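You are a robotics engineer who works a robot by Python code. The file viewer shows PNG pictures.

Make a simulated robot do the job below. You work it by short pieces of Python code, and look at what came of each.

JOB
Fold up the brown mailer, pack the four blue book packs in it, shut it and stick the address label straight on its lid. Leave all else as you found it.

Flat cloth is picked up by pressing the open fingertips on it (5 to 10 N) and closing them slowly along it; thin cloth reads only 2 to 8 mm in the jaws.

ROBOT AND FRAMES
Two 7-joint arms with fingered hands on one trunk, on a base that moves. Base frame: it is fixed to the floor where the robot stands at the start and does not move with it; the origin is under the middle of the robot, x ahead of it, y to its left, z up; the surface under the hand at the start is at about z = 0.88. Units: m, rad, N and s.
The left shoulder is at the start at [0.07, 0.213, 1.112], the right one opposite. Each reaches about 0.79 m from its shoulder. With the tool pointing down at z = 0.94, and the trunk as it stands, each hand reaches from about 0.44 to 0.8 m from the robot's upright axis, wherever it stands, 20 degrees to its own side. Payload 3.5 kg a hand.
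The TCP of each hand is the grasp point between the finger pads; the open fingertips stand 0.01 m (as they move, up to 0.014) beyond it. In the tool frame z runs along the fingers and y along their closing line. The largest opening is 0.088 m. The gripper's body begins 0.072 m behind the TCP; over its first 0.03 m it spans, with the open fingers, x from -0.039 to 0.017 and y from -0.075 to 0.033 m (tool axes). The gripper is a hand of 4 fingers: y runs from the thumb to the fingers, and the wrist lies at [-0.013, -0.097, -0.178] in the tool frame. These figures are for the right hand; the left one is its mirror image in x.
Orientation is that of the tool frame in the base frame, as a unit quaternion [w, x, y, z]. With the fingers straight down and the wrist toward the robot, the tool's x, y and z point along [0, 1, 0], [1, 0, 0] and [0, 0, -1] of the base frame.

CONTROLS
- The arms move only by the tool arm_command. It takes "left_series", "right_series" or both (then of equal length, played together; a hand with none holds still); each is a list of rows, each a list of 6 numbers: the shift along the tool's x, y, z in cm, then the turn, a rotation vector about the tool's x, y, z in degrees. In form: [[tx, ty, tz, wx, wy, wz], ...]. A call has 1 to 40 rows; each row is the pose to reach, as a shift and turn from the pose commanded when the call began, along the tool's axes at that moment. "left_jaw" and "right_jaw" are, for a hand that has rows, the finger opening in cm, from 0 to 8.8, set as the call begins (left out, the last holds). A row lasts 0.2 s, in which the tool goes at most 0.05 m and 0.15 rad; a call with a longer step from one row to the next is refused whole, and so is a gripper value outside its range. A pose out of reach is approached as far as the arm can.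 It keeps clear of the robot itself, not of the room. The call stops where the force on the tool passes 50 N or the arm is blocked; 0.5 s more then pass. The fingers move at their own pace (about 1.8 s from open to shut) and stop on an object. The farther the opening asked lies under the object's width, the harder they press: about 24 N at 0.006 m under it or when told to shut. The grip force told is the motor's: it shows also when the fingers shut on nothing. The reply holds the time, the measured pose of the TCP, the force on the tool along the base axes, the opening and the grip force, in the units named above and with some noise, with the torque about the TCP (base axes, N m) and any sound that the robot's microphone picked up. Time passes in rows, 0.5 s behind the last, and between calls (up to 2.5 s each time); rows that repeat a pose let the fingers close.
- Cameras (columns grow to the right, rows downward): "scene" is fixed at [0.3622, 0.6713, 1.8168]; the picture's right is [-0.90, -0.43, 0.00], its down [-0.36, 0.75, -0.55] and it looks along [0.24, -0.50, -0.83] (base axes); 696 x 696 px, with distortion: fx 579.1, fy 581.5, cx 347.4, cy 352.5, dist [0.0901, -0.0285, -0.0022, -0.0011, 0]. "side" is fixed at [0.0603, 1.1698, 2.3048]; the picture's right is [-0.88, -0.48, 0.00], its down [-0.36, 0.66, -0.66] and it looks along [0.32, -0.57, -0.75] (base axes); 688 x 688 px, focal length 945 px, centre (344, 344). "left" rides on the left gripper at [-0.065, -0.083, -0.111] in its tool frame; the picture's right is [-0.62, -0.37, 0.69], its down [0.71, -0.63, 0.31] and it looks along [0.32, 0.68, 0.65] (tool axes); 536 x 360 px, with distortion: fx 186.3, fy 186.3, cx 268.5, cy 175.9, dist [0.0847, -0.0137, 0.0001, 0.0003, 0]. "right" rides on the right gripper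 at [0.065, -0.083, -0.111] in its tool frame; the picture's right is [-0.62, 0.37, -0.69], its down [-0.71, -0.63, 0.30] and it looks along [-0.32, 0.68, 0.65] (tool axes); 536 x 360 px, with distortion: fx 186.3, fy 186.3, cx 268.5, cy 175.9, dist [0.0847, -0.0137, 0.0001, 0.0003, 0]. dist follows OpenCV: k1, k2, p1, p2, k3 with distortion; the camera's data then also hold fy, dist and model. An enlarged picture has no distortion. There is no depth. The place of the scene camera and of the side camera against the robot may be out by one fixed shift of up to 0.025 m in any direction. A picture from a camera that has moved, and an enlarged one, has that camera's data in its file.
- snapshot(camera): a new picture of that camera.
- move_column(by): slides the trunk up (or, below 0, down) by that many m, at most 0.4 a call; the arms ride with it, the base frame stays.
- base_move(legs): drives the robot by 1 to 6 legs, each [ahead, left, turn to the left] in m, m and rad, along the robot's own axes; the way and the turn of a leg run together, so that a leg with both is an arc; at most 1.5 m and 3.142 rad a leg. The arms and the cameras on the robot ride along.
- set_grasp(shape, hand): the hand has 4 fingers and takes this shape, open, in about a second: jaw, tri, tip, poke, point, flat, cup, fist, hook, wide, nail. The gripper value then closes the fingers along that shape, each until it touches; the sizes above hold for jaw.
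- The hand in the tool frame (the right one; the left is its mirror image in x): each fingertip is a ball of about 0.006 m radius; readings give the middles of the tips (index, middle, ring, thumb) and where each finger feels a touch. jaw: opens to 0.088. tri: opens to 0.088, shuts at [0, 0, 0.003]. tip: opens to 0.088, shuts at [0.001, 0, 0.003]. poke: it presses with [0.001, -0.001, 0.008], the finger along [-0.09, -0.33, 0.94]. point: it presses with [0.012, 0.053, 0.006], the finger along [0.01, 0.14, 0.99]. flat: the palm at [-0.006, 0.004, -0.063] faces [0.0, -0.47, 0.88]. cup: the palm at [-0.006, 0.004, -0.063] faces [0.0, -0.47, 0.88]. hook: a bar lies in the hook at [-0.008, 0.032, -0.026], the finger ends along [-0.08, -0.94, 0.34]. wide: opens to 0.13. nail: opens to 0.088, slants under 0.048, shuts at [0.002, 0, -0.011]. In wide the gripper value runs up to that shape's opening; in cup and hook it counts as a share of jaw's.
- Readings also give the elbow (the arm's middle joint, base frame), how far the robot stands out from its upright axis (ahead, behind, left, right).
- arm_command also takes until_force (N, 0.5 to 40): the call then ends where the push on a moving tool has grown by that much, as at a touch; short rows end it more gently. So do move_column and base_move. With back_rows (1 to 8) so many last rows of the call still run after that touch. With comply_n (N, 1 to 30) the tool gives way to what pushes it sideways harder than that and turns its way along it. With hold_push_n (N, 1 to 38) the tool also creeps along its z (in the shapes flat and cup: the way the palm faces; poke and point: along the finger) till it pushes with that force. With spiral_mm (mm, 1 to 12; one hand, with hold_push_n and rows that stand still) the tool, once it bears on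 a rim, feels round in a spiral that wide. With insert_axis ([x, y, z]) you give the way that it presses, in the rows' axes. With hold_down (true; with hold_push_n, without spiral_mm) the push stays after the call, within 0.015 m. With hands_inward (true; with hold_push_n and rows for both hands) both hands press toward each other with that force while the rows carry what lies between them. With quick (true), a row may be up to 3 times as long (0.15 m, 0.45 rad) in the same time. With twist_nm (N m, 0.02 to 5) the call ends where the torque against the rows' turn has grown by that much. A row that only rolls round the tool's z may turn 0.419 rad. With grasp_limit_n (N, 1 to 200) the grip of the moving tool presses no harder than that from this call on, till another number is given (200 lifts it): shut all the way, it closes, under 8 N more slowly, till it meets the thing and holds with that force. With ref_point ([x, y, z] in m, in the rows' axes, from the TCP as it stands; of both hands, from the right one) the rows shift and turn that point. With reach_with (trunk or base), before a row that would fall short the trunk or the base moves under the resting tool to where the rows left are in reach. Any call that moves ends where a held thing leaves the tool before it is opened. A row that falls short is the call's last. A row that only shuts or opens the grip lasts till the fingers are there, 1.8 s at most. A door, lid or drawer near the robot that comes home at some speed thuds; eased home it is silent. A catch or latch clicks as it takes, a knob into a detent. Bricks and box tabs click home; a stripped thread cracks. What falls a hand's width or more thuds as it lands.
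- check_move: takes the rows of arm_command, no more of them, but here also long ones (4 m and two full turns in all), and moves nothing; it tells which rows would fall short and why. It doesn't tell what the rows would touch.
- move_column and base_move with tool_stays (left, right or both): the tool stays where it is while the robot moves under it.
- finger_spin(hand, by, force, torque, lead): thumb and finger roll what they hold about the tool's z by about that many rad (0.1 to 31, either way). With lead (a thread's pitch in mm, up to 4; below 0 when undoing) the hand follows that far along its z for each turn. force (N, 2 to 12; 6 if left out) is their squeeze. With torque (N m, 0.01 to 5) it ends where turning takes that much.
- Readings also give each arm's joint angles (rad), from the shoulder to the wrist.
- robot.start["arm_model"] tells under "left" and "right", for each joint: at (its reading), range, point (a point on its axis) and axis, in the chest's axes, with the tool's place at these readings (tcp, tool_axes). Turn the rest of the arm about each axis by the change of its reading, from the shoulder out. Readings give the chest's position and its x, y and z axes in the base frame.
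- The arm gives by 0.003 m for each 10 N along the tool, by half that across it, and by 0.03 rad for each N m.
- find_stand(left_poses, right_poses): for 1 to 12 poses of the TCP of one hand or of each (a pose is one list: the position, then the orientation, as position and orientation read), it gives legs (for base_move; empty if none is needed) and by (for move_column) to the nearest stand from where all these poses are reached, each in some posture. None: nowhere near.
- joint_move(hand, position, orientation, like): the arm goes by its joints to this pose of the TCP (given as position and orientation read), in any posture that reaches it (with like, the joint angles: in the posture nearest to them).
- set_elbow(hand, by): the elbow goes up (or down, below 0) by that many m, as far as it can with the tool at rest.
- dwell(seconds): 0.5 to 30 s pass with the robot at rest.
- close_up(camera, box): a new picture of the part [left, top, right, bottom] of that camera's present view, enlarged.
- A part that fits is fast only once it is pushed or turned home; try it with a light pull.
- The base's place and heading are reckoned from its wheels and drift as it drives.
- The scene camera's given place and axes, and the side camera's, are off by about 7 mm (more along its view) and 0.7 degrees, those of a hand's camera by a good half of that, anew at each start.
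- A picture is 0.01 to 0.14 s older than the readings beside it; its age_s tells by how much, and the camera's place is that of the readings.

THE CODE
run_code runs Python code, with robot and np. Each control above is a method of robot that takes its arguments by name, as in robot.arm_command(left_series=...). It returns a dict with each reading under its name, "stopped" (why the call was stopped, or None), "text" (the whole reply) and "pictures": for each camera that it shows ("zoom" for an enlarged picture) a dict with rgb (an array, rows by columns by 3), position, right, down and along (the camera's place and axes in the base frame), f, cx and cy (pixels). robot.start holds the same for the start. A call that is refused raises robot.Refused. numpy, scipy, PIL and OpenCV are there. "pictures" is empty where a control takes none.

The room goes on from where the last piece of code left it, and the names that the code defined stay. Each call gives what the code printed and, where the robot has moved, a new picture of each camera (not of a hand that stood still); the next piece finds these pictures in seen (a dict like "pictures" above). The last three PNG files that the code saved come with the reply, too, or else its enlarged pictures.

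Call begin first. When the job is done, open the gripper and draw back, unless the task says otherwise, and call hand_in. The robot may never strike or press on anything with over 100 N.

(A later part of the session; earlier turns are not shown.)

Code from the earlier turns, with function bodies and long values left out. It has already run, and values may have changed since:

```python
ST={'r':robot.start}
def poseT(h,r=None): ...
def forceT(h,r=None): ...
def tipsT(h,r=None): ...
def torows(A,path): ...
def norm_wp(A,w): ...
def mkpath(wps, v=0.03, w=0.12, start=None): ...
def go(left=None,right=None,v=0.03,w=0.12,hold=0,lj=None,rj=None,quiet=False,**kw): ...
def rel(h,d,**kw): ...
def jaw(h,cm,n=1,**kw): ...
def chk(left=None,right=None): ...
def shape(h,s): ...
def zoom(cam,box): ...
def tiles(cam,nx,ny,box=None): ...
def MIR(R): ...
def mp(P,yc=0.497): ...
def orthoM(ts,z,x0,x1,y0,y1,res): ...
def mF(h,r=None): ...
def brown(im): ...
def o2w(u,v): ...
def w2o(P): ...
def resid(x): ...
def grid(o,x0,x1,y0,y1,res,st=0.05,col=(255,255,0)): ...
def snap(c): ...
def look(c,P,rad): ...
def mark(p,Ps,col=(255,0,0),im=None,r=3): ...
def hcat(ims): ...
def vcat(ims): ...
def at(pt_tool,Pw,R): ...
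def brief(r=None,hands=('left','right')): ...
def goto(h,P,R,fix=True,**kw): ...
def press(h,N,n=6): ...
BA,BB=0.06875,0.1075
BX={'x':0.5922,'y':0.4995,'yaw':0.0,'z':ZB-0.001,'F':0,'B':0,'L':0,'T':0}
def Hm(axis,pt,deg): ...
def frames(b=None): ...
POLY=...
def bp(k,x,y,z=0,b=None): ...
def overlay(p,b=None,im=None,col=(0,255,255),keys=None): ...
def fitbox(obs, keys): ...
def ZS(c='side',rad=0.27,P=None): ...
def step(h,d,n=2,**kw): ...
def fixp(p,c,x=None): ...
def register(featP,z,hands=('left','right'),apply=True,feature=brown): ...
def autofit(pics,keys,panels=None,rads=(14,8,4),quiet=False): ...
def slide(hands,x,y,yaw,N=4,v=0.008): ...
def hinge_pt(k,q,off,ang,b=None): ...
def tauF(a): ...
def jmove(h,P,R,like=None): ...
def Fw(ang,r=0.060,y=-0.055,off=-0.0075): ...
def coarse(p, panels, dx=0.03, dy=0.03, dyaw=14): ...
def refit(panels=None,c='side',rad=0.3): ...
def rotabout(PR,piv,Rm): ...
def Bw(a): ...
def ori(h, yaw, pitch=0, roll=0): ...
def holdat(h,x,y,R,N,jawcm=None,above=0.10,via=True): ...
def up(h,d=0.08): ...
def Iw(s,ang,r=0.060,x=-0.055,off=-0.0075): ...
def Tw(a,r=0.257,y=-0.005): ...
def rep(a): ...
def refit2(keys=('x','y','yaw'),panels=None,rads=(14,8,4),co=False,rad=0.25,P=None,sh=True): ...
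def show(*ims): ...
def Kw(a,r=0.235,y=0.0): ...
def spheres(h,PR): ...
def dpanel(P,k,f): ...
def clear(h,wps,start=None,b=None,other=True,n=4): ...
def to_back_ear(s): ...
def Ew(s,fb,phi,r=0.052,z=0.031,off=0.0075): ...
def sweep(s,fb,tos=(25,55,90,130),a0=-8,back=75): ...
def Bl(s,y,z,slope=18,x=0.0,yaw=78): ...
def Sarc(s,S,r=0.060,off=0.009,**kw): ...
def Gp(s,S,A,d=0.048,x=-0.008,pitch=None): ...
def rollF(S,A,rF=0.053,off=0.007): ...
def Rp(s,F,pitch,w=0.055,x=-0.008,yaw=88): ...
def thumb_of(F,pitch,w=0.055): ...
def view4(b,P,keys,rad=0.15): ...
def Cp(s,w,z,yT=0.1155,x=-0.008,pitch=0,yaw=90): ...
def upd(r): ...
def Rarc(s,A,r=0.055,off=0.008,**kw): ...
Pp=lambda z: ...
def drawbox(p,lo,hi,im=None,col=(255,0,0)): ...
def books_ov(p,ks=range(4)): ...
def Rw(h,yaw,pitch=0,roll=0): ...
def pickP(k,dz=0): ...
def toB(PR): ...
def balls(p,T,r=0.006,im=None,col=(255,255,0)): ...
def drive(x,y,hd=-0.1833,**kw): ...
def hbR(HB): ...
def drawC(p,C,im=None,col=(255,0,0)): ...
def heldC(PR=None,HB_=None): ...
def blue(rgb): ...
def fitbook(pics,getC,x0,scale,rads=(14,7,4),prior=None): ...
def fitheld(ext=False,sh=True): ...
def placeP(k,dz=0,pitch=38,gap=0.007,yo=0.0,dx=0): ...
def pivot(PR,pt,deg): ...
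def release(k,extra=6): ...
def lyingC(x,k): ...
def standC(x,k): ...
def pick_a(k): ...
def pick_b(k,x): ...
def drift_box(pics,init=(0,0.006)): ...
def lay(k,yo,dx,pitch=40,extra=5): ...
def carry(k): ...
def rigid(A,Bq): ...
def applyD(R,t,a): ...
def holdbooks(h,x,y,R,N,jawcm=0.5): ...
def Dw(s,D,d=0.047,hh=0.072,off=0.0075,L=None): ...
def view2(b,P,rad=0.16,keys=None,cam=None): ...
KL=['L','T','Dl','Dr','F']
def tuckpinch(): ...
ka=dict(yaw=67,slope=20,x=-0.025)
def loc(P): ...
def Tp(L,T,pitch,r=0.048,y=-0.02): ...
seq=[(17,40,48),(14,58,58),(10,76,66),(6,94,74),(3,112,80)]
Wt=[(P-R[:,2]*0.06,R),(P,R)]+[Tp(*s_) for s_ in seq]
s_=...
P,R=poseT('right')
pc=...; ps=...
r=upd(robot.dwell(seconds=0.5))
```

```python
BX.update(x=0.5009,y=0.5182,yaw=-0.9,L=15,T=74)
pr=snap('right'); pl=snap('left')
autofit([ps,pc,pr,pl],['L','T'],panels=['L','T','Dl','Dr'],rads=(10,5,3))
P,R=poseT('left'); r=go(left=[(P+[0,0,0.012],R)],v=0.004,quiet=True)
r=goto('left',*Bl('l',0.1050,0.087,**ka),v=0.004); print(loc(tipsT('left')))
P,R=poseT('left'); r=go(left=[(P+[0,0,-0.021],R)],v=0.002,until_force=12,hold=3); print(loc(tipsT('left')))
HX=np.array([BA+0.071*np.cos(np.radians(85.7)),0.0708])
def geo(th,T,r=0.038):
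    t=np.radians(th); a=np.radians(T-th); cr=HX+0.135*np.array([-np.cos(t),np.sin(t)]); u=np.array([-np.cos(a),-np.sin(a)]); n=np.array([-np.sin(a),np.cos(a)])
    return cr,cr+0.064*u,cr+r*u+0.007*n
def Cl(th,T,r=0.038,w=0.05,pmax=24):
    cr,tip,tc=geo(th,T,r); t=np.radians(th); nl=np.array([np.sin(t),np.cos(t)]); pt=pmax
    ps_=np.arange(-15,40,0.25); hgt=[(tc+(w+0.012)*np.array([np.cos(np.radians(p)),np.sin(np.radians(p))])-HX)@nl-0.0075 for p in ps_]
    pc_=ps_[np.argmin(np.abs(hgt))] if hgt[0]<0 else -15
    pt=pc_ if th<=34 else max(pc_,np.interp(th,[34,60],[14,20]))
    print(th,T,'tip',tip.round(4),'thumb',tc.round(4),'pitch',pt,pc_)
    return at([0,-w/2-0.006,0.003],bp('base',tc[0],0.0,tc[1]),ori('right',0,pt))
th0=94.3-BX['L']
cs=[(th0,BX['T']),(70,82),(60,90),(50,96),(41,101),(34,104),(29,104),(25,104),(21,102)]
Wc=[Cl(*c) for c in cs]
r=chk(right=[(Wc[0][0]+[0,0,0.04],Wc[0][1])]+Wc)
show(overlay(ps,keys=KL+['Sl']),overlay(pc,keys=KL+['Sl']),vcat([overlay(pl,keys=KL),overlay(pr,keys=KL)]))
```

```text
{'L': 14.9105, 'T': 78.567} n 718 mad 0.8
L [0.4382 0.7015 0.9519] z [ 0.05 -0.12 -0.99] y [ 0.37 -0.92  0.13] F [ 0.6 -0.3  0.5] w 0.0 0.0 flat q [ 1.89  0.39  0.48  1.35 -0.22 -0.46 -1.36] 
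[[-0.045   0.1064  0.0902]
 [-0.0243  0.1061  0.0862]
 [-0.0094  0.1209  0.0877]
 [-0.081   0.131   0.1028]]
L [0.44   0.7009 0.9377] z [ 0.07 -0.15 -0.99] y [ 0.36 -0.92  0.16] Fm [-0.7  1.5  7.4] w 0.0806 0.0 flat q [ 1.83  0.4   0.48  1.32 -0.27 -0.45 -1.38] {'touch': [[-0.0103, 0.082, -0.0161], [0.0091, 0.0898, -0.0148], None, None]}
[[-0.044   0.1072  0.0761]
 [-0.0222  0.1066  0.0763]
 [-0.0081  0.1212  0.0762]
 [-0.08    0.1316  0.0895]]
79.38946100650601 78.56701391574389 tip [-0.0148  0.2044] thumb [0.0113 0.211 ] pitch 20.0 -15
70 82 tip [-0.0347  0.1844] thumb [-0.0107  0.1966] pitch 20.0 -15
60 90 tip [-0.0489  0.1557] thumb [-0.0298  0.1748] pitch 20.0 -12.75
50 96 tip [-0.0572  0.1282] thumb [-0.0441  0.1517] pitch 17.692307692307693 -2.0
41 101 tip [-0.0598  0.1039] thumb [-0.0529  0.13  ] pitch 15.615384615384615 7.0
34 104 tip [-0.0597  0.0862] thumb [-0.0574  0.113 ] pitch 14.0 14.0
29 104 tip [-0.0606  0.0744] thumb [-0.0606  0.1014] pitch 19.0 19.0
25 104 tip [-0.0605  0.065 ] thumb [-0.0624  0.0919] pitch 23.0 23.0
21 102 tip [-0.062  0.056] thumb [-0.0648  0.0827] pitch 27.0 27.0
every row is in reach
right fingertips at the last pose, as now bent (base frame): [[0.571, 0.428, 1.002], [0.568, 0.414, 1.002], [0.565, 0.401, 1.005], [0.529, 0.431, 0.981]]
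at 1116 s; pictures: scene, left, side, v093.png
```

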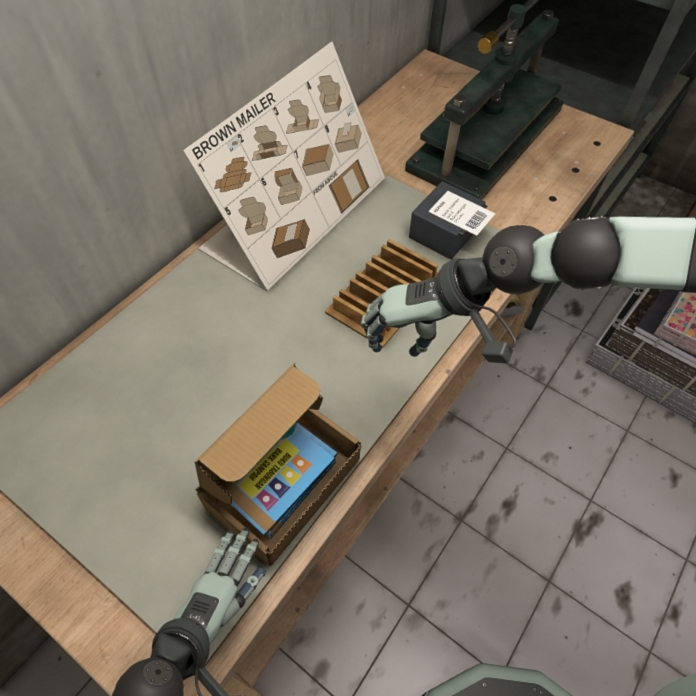

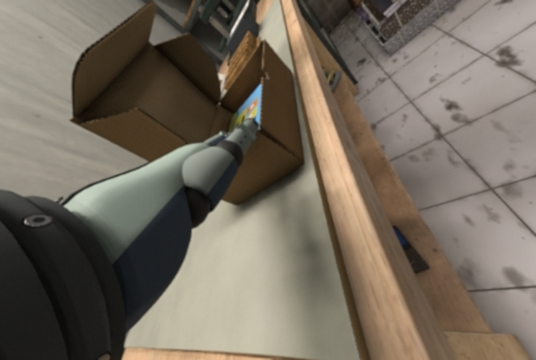

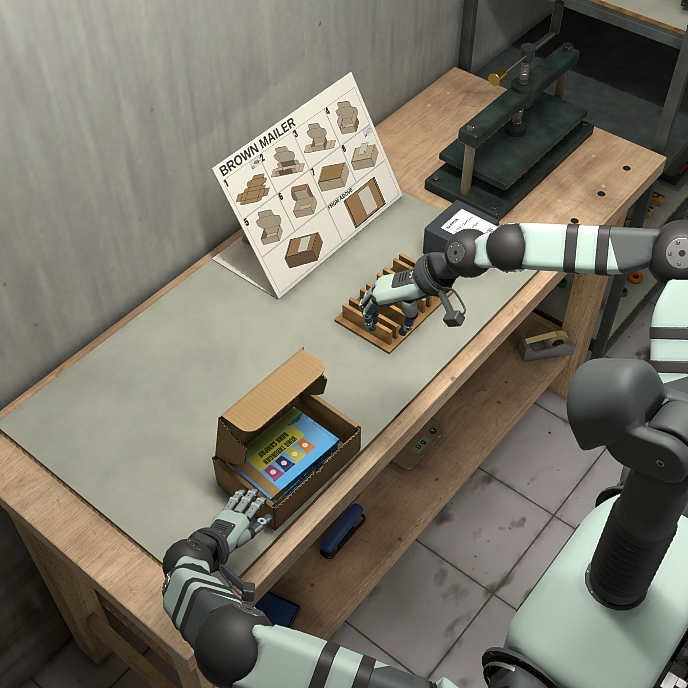

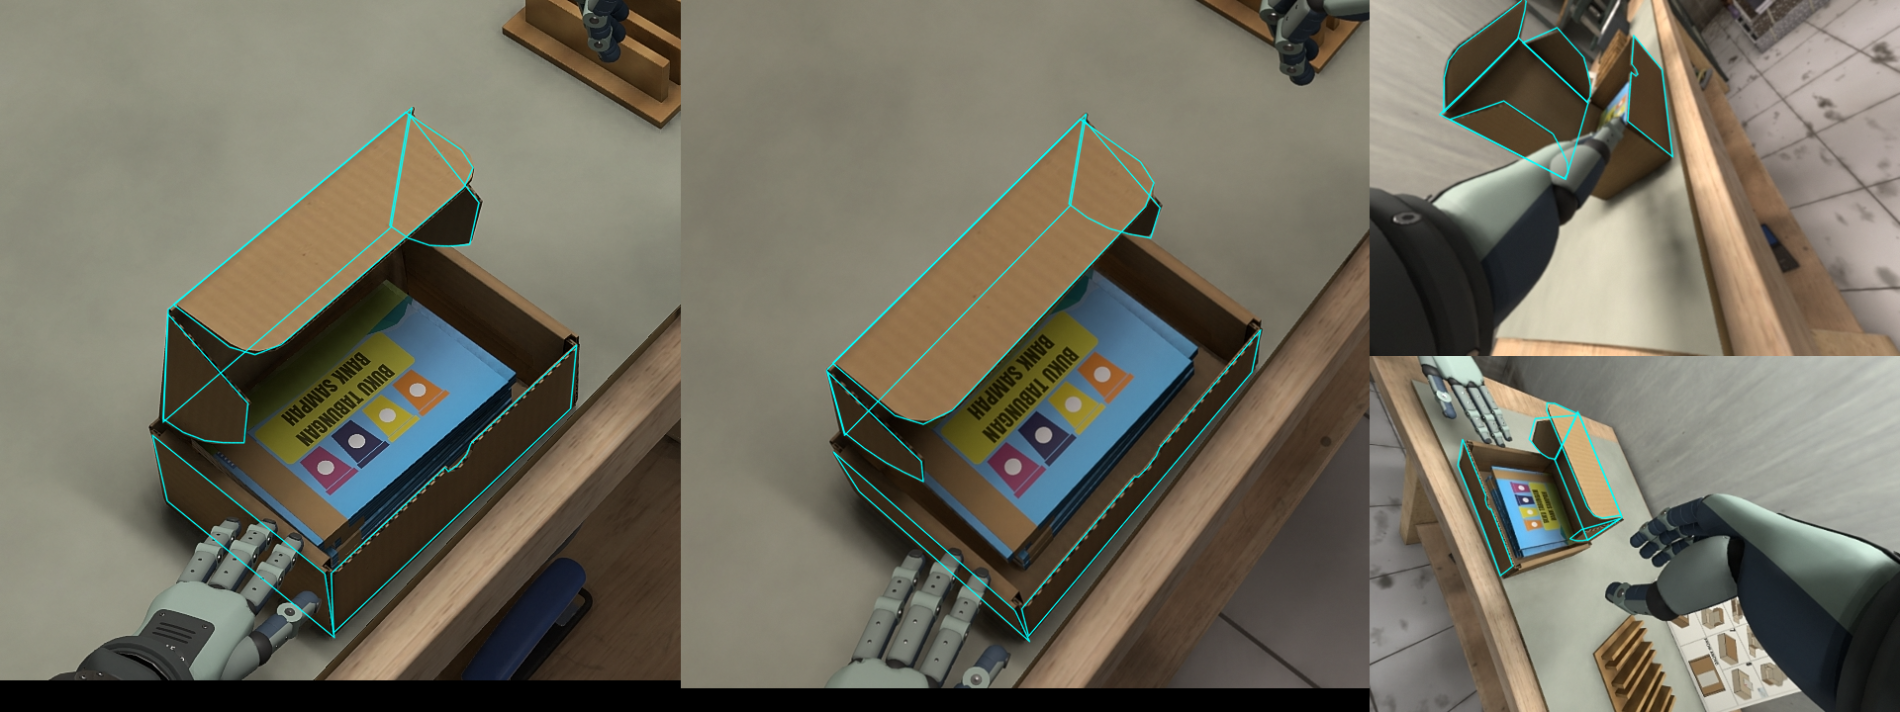

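```python
P0,R0_=Wc[0]
r=go(right=[(P0+[-0.03,0,0.06],R0_),(P0+[0,0,0.035],R0_)],v=0.05,w=0.3,rj=5,hold=2)
print(loc(tipsT('right')).round(4))
pics=view4(BX,bp('base',0,0,0.12),None,rad=0.2)
```

```text
R [0.5379 0.5203 1.1531] z [ 0.35 -0.01 -0.94] y [ 0.94 -0.01  0.35] Fm [ 0.4  0.3 -0. ] w 0.048 0.1 jaw q [ 2.32  0.07  0.63  1.46  0.64  0.17 -0.1 ] 
[[ 0.0664  0.0081  0.2671]
 [ 0.0672 -0.0074  0.2675]
 [ 0.0661 -0.0198  0.2701]
 [ 0.0089  0.0026  0.2459]]
at 1119 s; pictures: scene, right, left, side, v094.png
```

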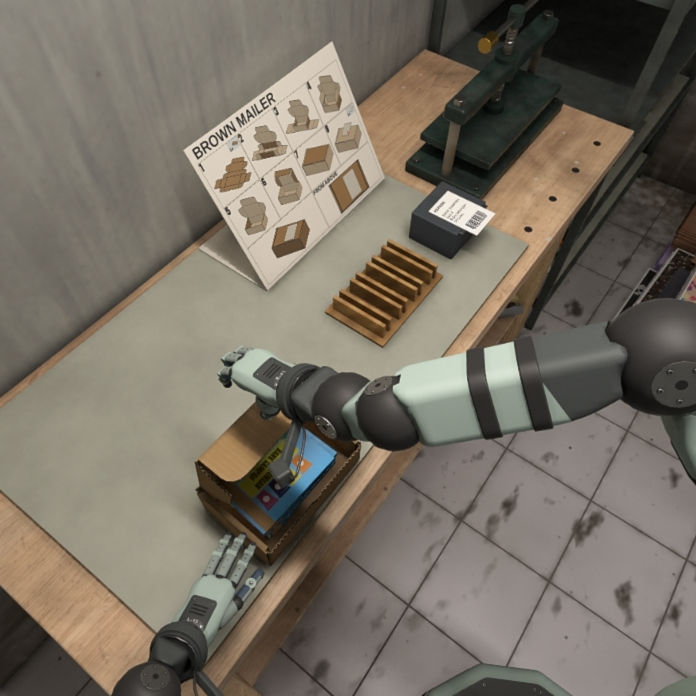

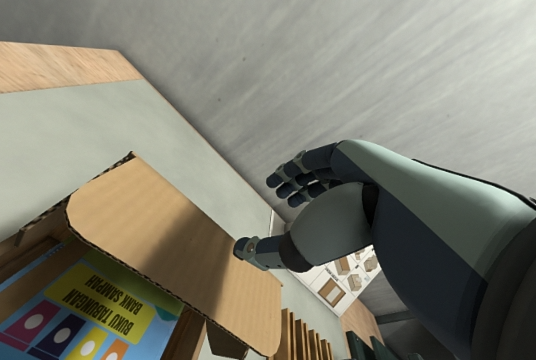

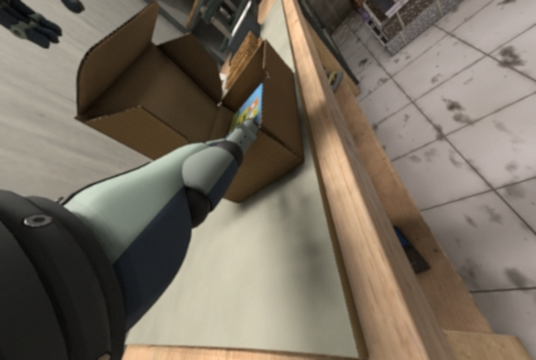

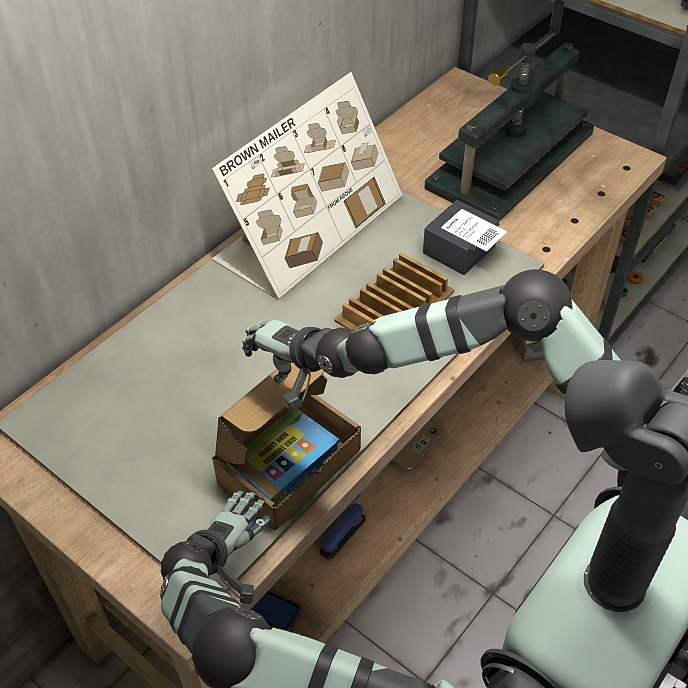

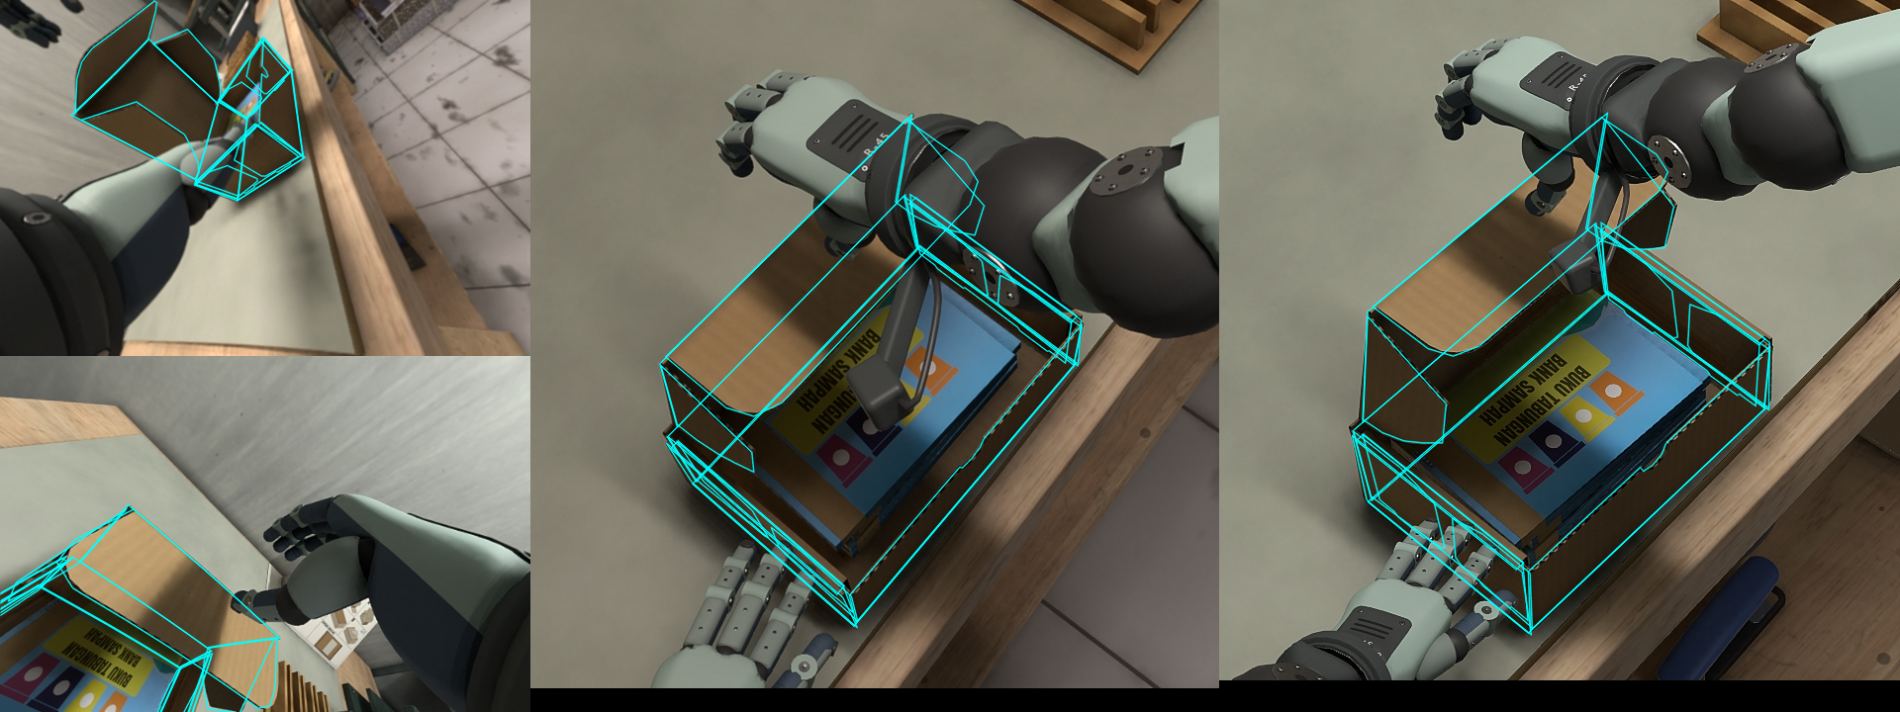

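```python
brief()
print(loc(tipsT('left')).round(4))
for k in (0,1,2):
    r=go(right=[Wc[k]],v=0.02,w=0.15,hold=3)
    print(cs[k], 'thumb',loc(tipsT('right'))[3].round(4), 'LF',forceT('left',r).round(1))
    if r['stopped']: break
s,q,p,pr=view4(BX,bp('base',0,0,0.11),None,rad=0.17)
autofit([s,q,pr,p],['L','T'],['L','T','Dl','Dr'],rads=(30,14,8,4))
print(list(POLY.keys()))
```

```text
L [0.4383 0.7044 0.9361] z [ 0.07 -0.16 -0.99] y [ 0.37 -0.92  0.17] Fm [-1.9  4.7  8.8] w 0.0 0.0 flat q [ 1.83  0.4   0.48  1.32 -0.27 -0.45 -1.38] {'touch': [None, [0.006, 0.094, -0.0141], None, None]}
R [0.5379 0.5203 1.1531] z [ 0.35 -0.01 -0.94] y [ 0.94 -0.01  0.35] Fm [ 0.4  0.3 -0. ] w 0.048 0.1 jaw q [ 2.32  0.07  0.63  1.46  0.64  0.17 -0.1 ] {'touch': [[0.0047, -0.001, 0.0034], [-0.0104, -0.0028, 0.0061], [-0.0227, -0.0034, 0.0025], [0.0007, -0.0066, -0.0012]]}
[[-0.0445  0.1131  0.0731]
 [-0.0254  0.1107  0.0716]
 [-0.0098  0.1249  0.075 ]
 [-0.0817  0.1353  0.0882]]
R [0.5407 0.5177 1.1213] z [ 0.34 -0.01 -0.94] y [ 0.94 -0.02  0.34] Fm [-0.3 -0.  -0.2] w 0.048 0.0 jaw q [ 2.26  0.06  0.61  1.47  0.61  0.23 -0.09] 
(79.38946100650601, 78.56701391574389) thumb [0.0117 0.0001 0.2142] LF [-1.8  4.7  6.7]
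R [0.5189 0.5161 1.1033] z [ 0.34 -0.01 -0.94] y [ 0.94 -0.02  0.34] Fm [-0.   0.   0.7] w 0.0489 0.0 jaw q [ 2.27  0.08  0.61  1.59  0.63  0.31 -0.03] {'touch': [None, None, None, [0.0031, -0.0359, 0.0087]]}
(70, 82) thumb [-0.0115 -0.0029  0.1958] LF [-0.9  3.2  6.6]
R [0.4982 0.5183 1.0823] z [ 0.35  0.   -0.94] y [ 0.94 -0.01  0.35] Fm [ 0.  -0.   1.4] w 0.0489 0.0 jaw q [2.25 0.09 0.63 1.68 0.66 0.42 0.01] {'touch': [None, None, None, [0.0038, -0.0361, 0.0093]]}
(60, 90) thumb [-0.0316  0.0002  0.1748] LF [-0.8  4.4  6.6]
{'L': 28.8736, 'T': 39.5704} n 453 mad 1.62
['base', 'F', 'B', 'L', 'T', 'eFl', 'eBl', 'Sl', 'R1l', 'R2l', 'Dl', 'eFr', 'eBr', 'Sr', 'R1r', 'R2r', 'Dr']
at 1123 s; pictures: scene, right, left, side, v095.png
```

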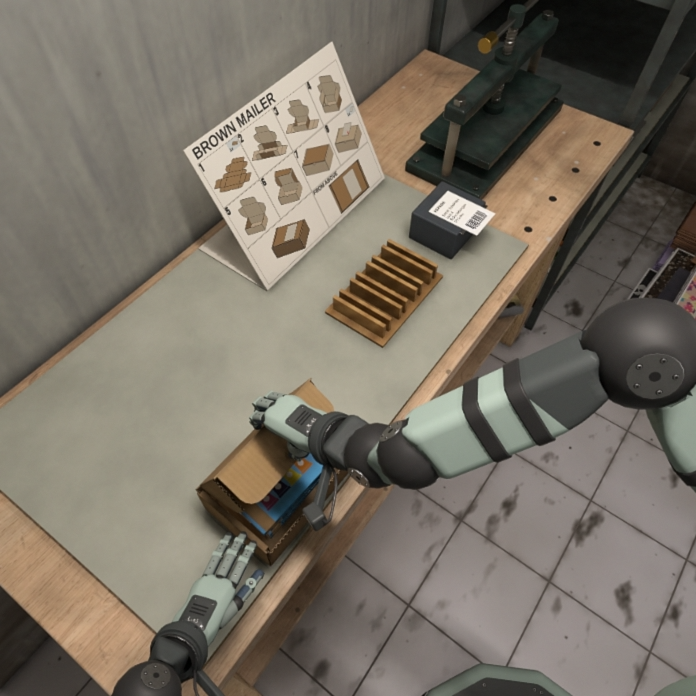

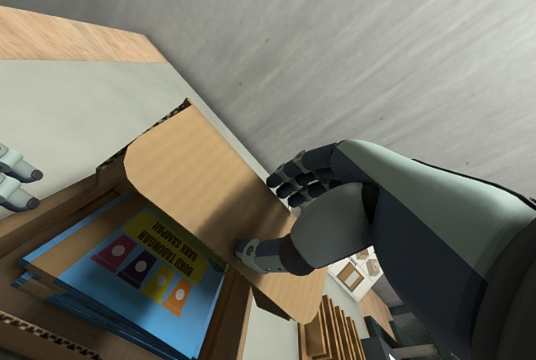

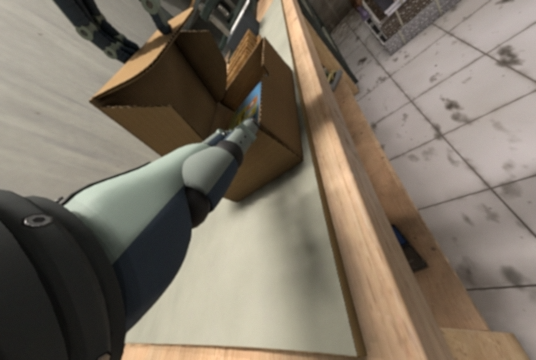

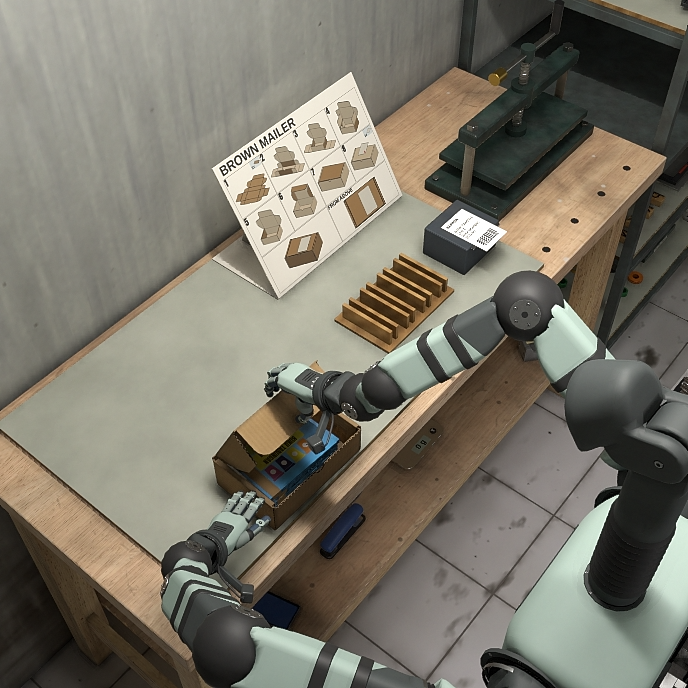

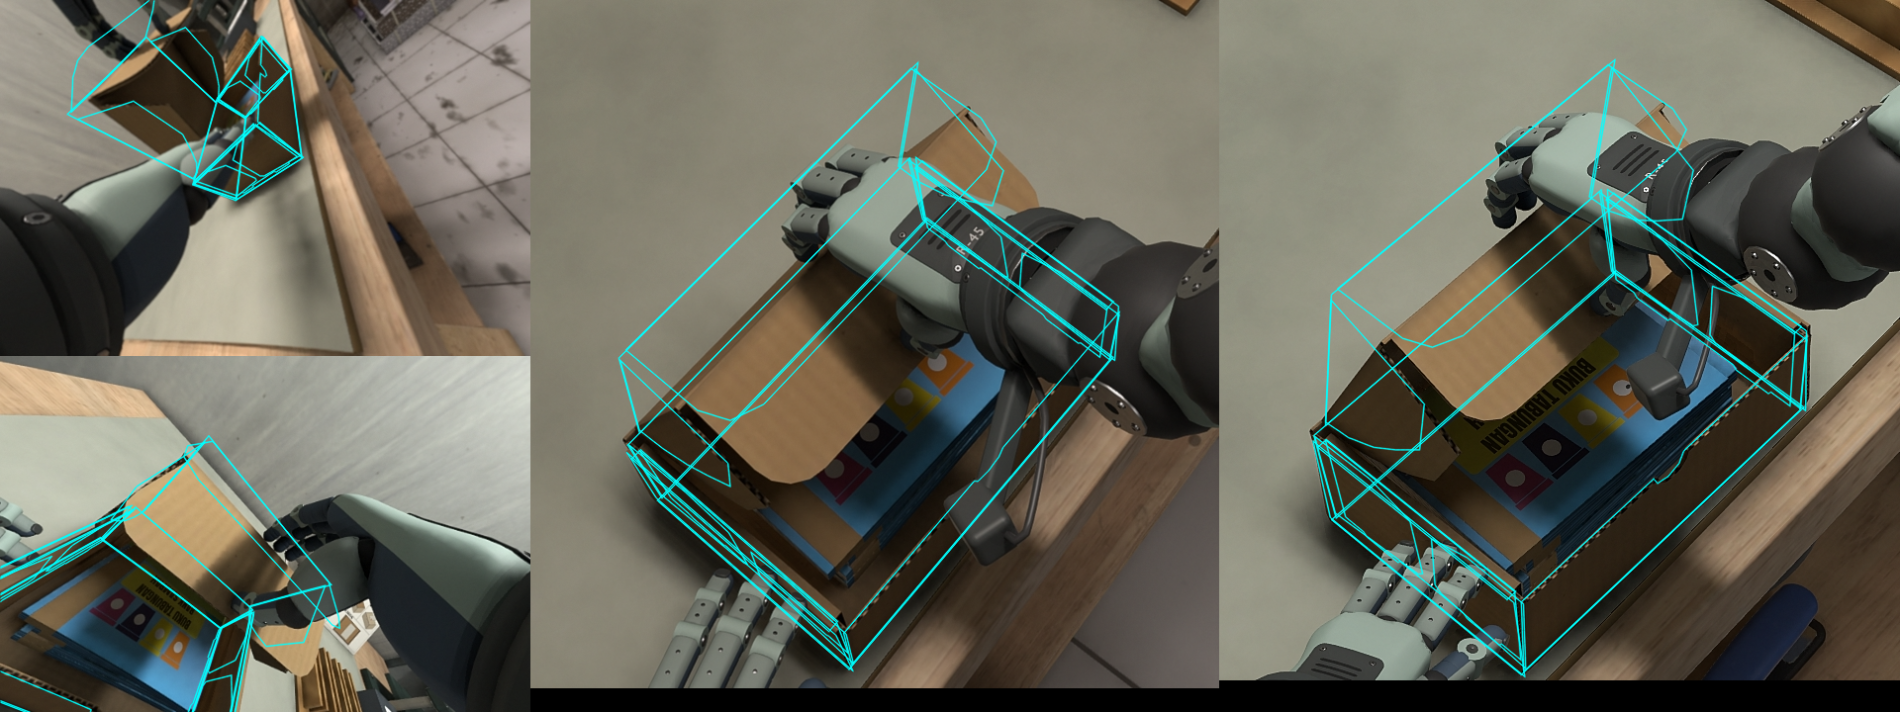

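```python
BX['L']=34;BX['T']=85
autofit([s,q,pr,p],['L','T'],['L','T'],rads=(8,5,3))
autofit([s,q,pr,p],['x','y','yaw'],['F','Sl','Sr','L','T'],rads=(5,3))
autofit([s,q,pr,p],['L','T'],['L','T'],rads=(5,3))
print(BX)
show(vcat([overlay(p,BX),overlay(pr,BX)]),overlay(q,BX),overlay(s,BX))
print(loc(tipsT('left')).round(4))
```

```text
{'L': 31.6367, 'T': 88.5628} n 214 mad 1.08
{'x': 0.5014, 'y': 0.5166, 'yaw': -1.2139} n 400 mad 1.36
{'L': 29.3523, 'T': 91.9348} n 419 mad 0.88
{'x': 0.5014078660580898, 'y': 0.5165902504336929, 'yaw': -1.2139437539610263, 'z': 0.894, 'F': 86.5, 'B': 85.7, 'L': 29.352310364103353, 'T': 91.93480370064533, 'eFl': 91, 'eBl': 91, 'Sl': 89, 'R1l': 90, 'R2l': 90, 'Dl': 91.5, 'eFr': 90, 'eBr': 90, 'Sr': 90, 'R1r': 90, 'R2r': 90, 'Dr': 92.5, 'pitch': 0}
[[-0.0456  0.114   0.0755]
 [-0.0245  0.1119  0.072 ]
 [-0.0098  0.1271  0.0728]
 [-0.0817  0.1367  0.0863]]
at 1123 s; pictures: v096.png
```

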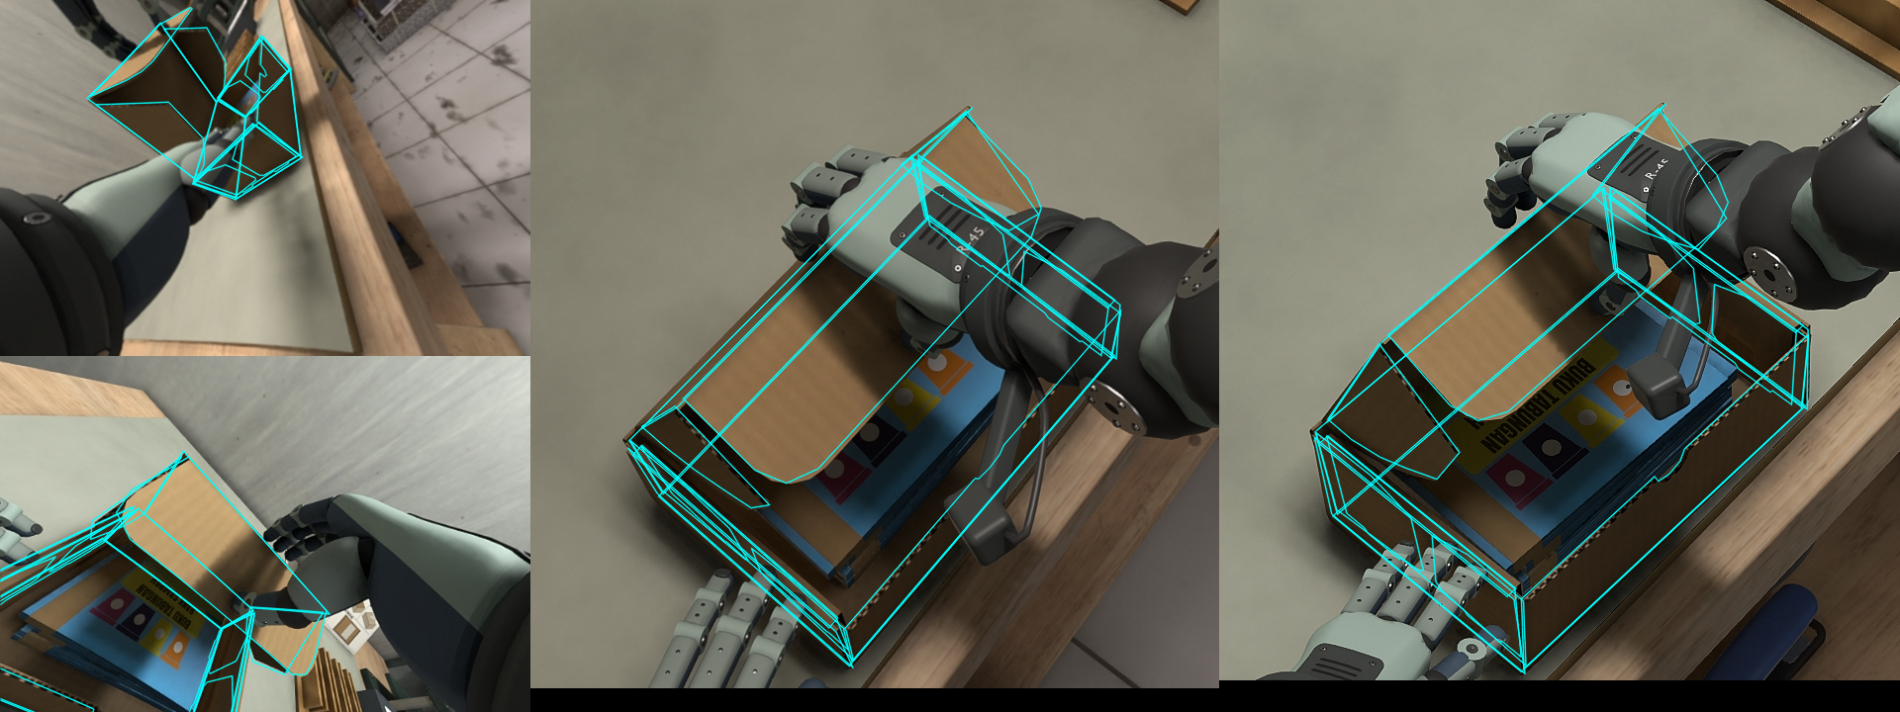

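```python
print(POLY['Dl'],POLY['T'],POLY['L'])
r=go(right=[Wc[3]],v=0.015,w=0.15,hold=3)
print('thumb',loc(tipsT('right'))[3].round(4), 'LF',forceT('left',r).round(1))
BX['L']=41;BX['T']=98
s=look('side',bp('base',0,0,0.1),0.17);q=look('scene',bp('base',0,0,0.1),0.17); p=snap('left'); pr=snap('right')
autofit([s,q,pr,p],['L','T'],['L','T'],rads=(10,6,4,3))
show(vcat([overlay(p,BX),overlay(pr,BX)]),q['rgb'],s['rgb'])
```

```text
[(0.14175, 0.097), (0.14675, 0.113), (0.15974999999999998, 0.13), (0.17675, 0.144), (0.19774999999999998, 0.159), (0.24574999999999997, 0.159), (0.26775, 0.097)] [(0.27475, -0.0925), (0.31875, -0.0925), (0.33275, -0.087), (0.33875, -0.073), (0.33875, 0.073), (0.33275, 0.087), (0.31875, 0.0925), (0.27475, 0.0925)] [(0.13974999999999999, -0.097), (0.27475, -0.097), (0.27475, 0.097), (0.13974999999999999, 0.097)]
R [0.4863 0.5191 1.0588] z [ 0.3  -0.   -0.95] y [ 0.95 -0.02  0.3 ] Fm [-0.4 -0.2  2. ] w 0.0518 0.0 jaw q [2.22 0.08 0.63 1.7  0.68 0.42 0.05] {'touch': [[0.0048, 0.0261, 0.0059], None, None, [-0.0001, -0.03, 0.0079]]}
thumb [-0.045   0.0027  0.1521] LF [-0.6  4.5  6.1]
{'L': 39.7994, 'T': 94.1702} n 462 mad 0.9
at 1125 s; pictures: scene, right, left, side, v097.png
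```

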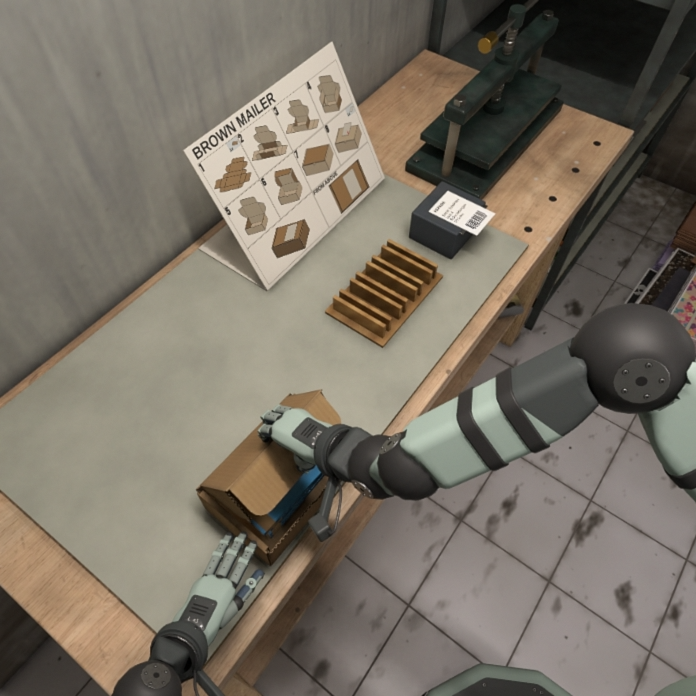

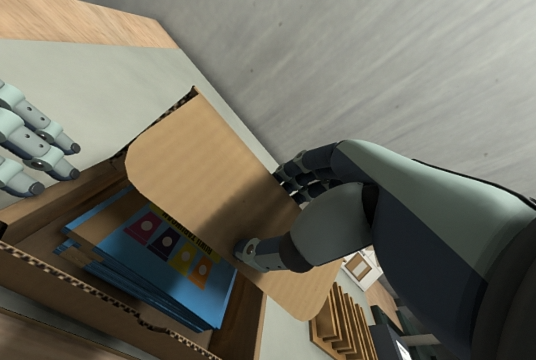

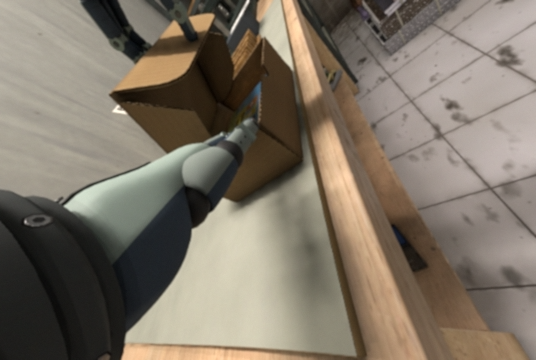

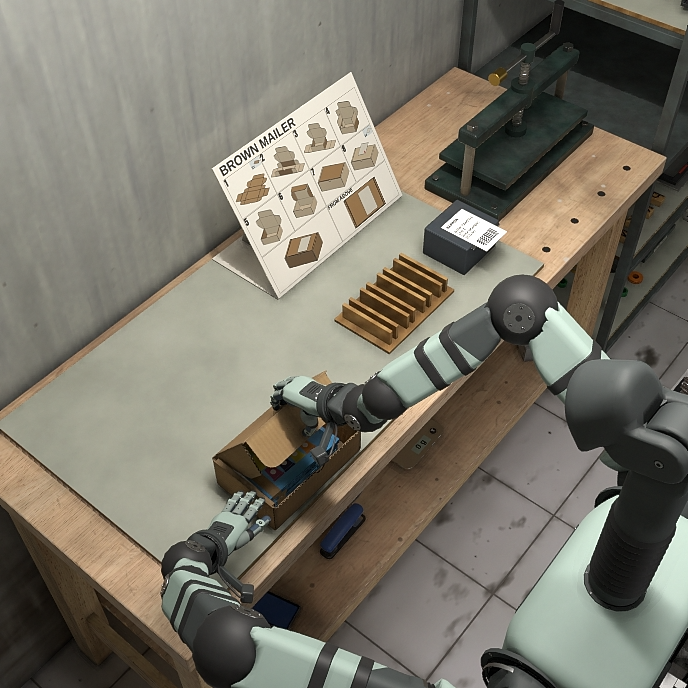

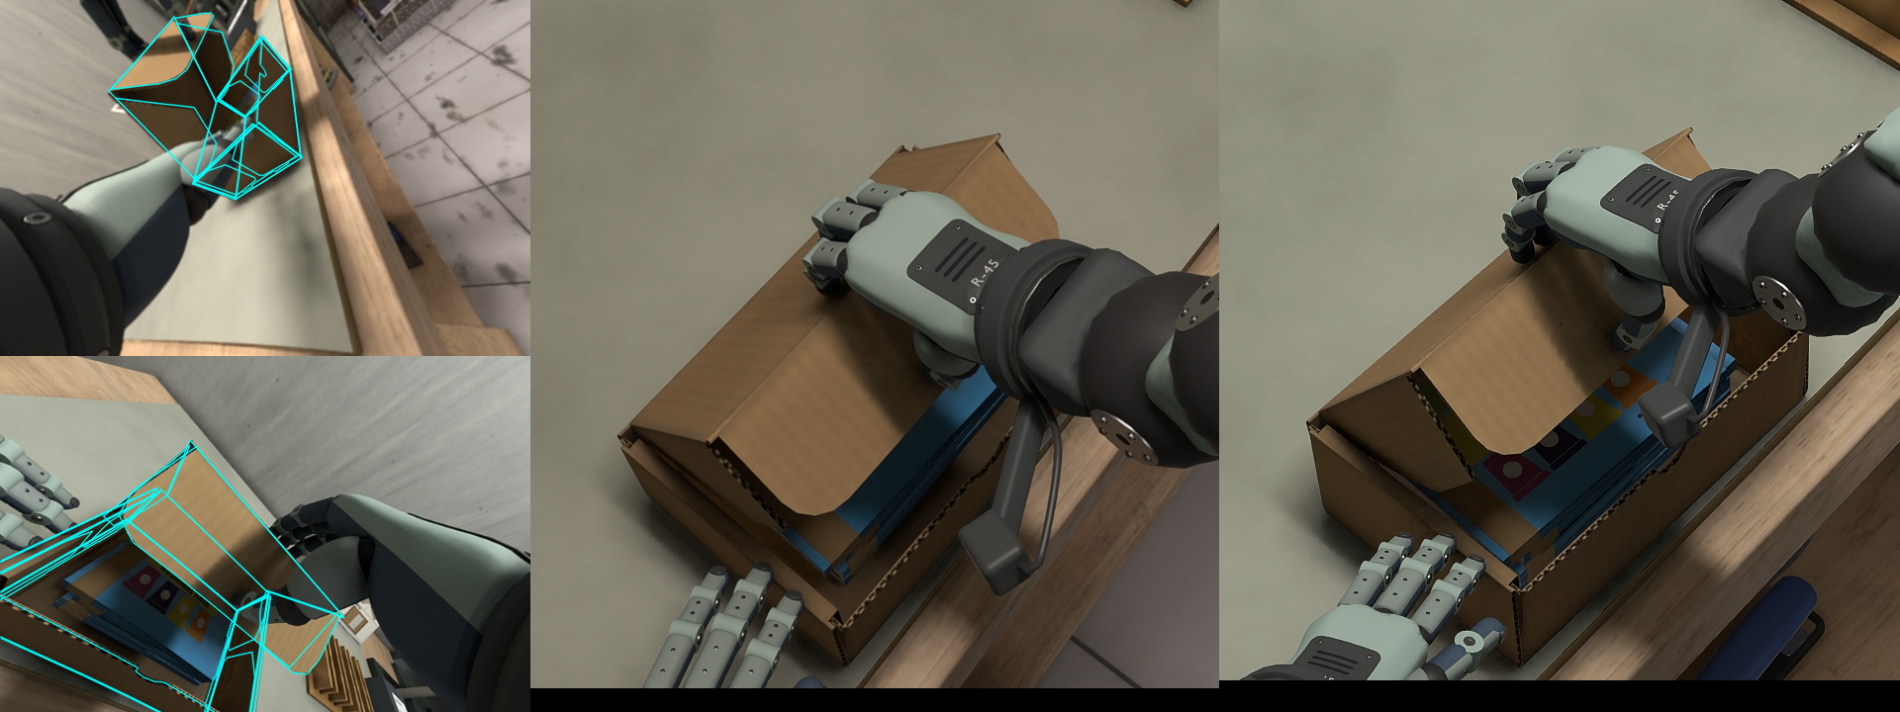

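```python
a=look('side',bp('base',0.03,0.1,0.08),0.06); b=look('scene',bp('base',0.03,0.1,0.08),0.06)
c=look('left',bp('base',0.03,-0.1,0.08),0.08); d=look('right',bp('base',0.03,-0.1,0.08),0.08)
def gam(im,g=0.6): return (255*(np.asarray(im)/255.)**g).astype(np.uint8)
show(gam(a['rgb']),gam(b['rgb']),vcat([gam(c['rgb']),gam(d['rgb'])]))
```

```text
at 1125 s; pictures: v098.png
```

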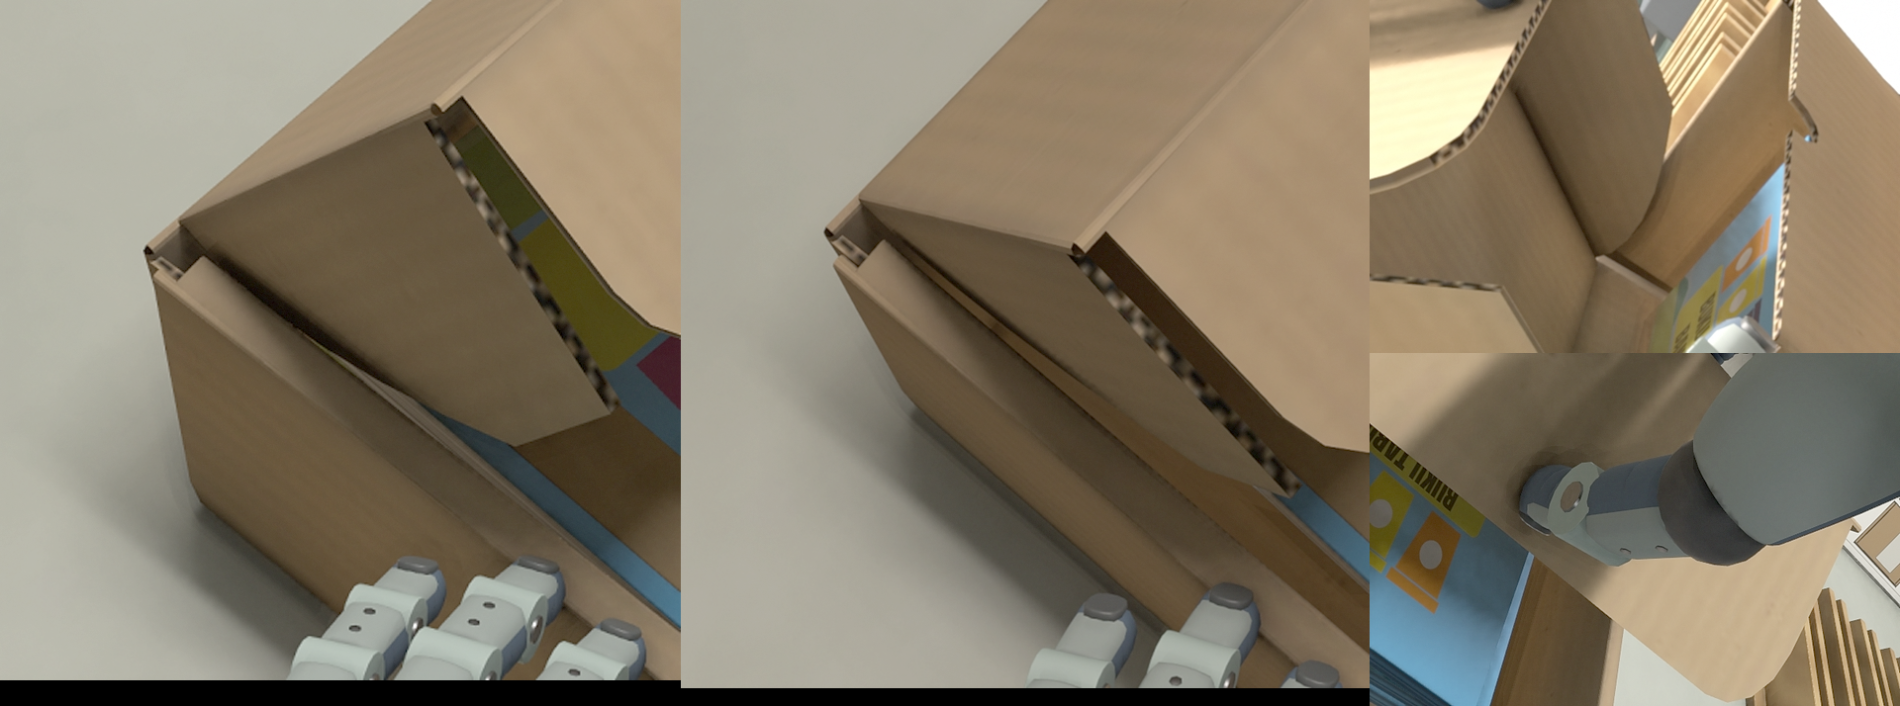

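```python
def stt():
    r=ST['r']; print('   tips',loc(tipsT('right'))[[0,1,3]].round(4).tolist(), 'LF',mF('left').round(1) if 'left_mean force' in r else forceT('left',r).round(1))
for k in (4,5):
    r=go(right=[Wc[k]],v=0.015,w=0.15,hold=3,until_force=8); stt()
    if r['stopped']: break
BX['L']=58;BX['T']=102
def v5(rad=0.16,fit=True):
    global s,q,p,pr
    s=look('side',bp('base',0,0,0.08),rad);q=look('scene',bp('base',0,0,0.08),rad); p=snap('left'); pr=snap('right')
    if fit: autofit([s,q,pr,p],['L','T'],['L','T'],rads=(10,6,4,3))
    th=94.3-BX['L']; print('theta',round(th,1),'tip',geo(th,BX['T'])[1].round(4))
    show(vcat([overlay(p,BX),overlay(pr,BX)]),gam(q['rgb'],0.75),gam(s['rgb'],0.75))
v5()
```

```text
R [0.4757 0.5181 1.0338] z [ 0.27 -0.01 -0.96] y [ 0.96 -0.01  0.27] Fm [-1.1  0.5  2.7] w 0.0525 2.7 jaw q [2.18 0.08 0.62 1.72 0.67 0.44 0.06] {'touch': [[0.0053, 0.0268, 0.0073], [-0.009, 0.0258, 0.0068], None, [-0.0004, -0.0291, 0.0074]]}
   tips [[0.0044, 0.0063, 0.1443], [0.0055, -0.0076, 0.1444], [-0.056, 0.0012, 0.128]] LF [-0.1  3.3  6.7]
R [0.4732 0.5186 1.019 ] z [ 0.24 -0.01 -0.97] y [ 0.97 -0.01  0.24] Fm [-1.8 -0.2  3.1] w 0.0449 0.0 jaw q [2.15 0.07 0.61 1.7  0.66 0.43 0.05] {'touch': [None, [-0.0098, 0.0244, 0.0091], None, [0.0002, -0.0254, 0.0062]]}
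   tips [[0.0001, 0.0067, 0.1285], [-0.0014, -0.0069, 0.1286], [-0.0577, 0.0013, 0.1149]] LF [-0.5  3.5  7.3]
{'L': 61.4532, 'T': 94.2899} n 436 mad 1.21
theta 32.8 tip [-0.0699  0.0878]
at 1129 s; pictures: scene, right, side, v099.png
```

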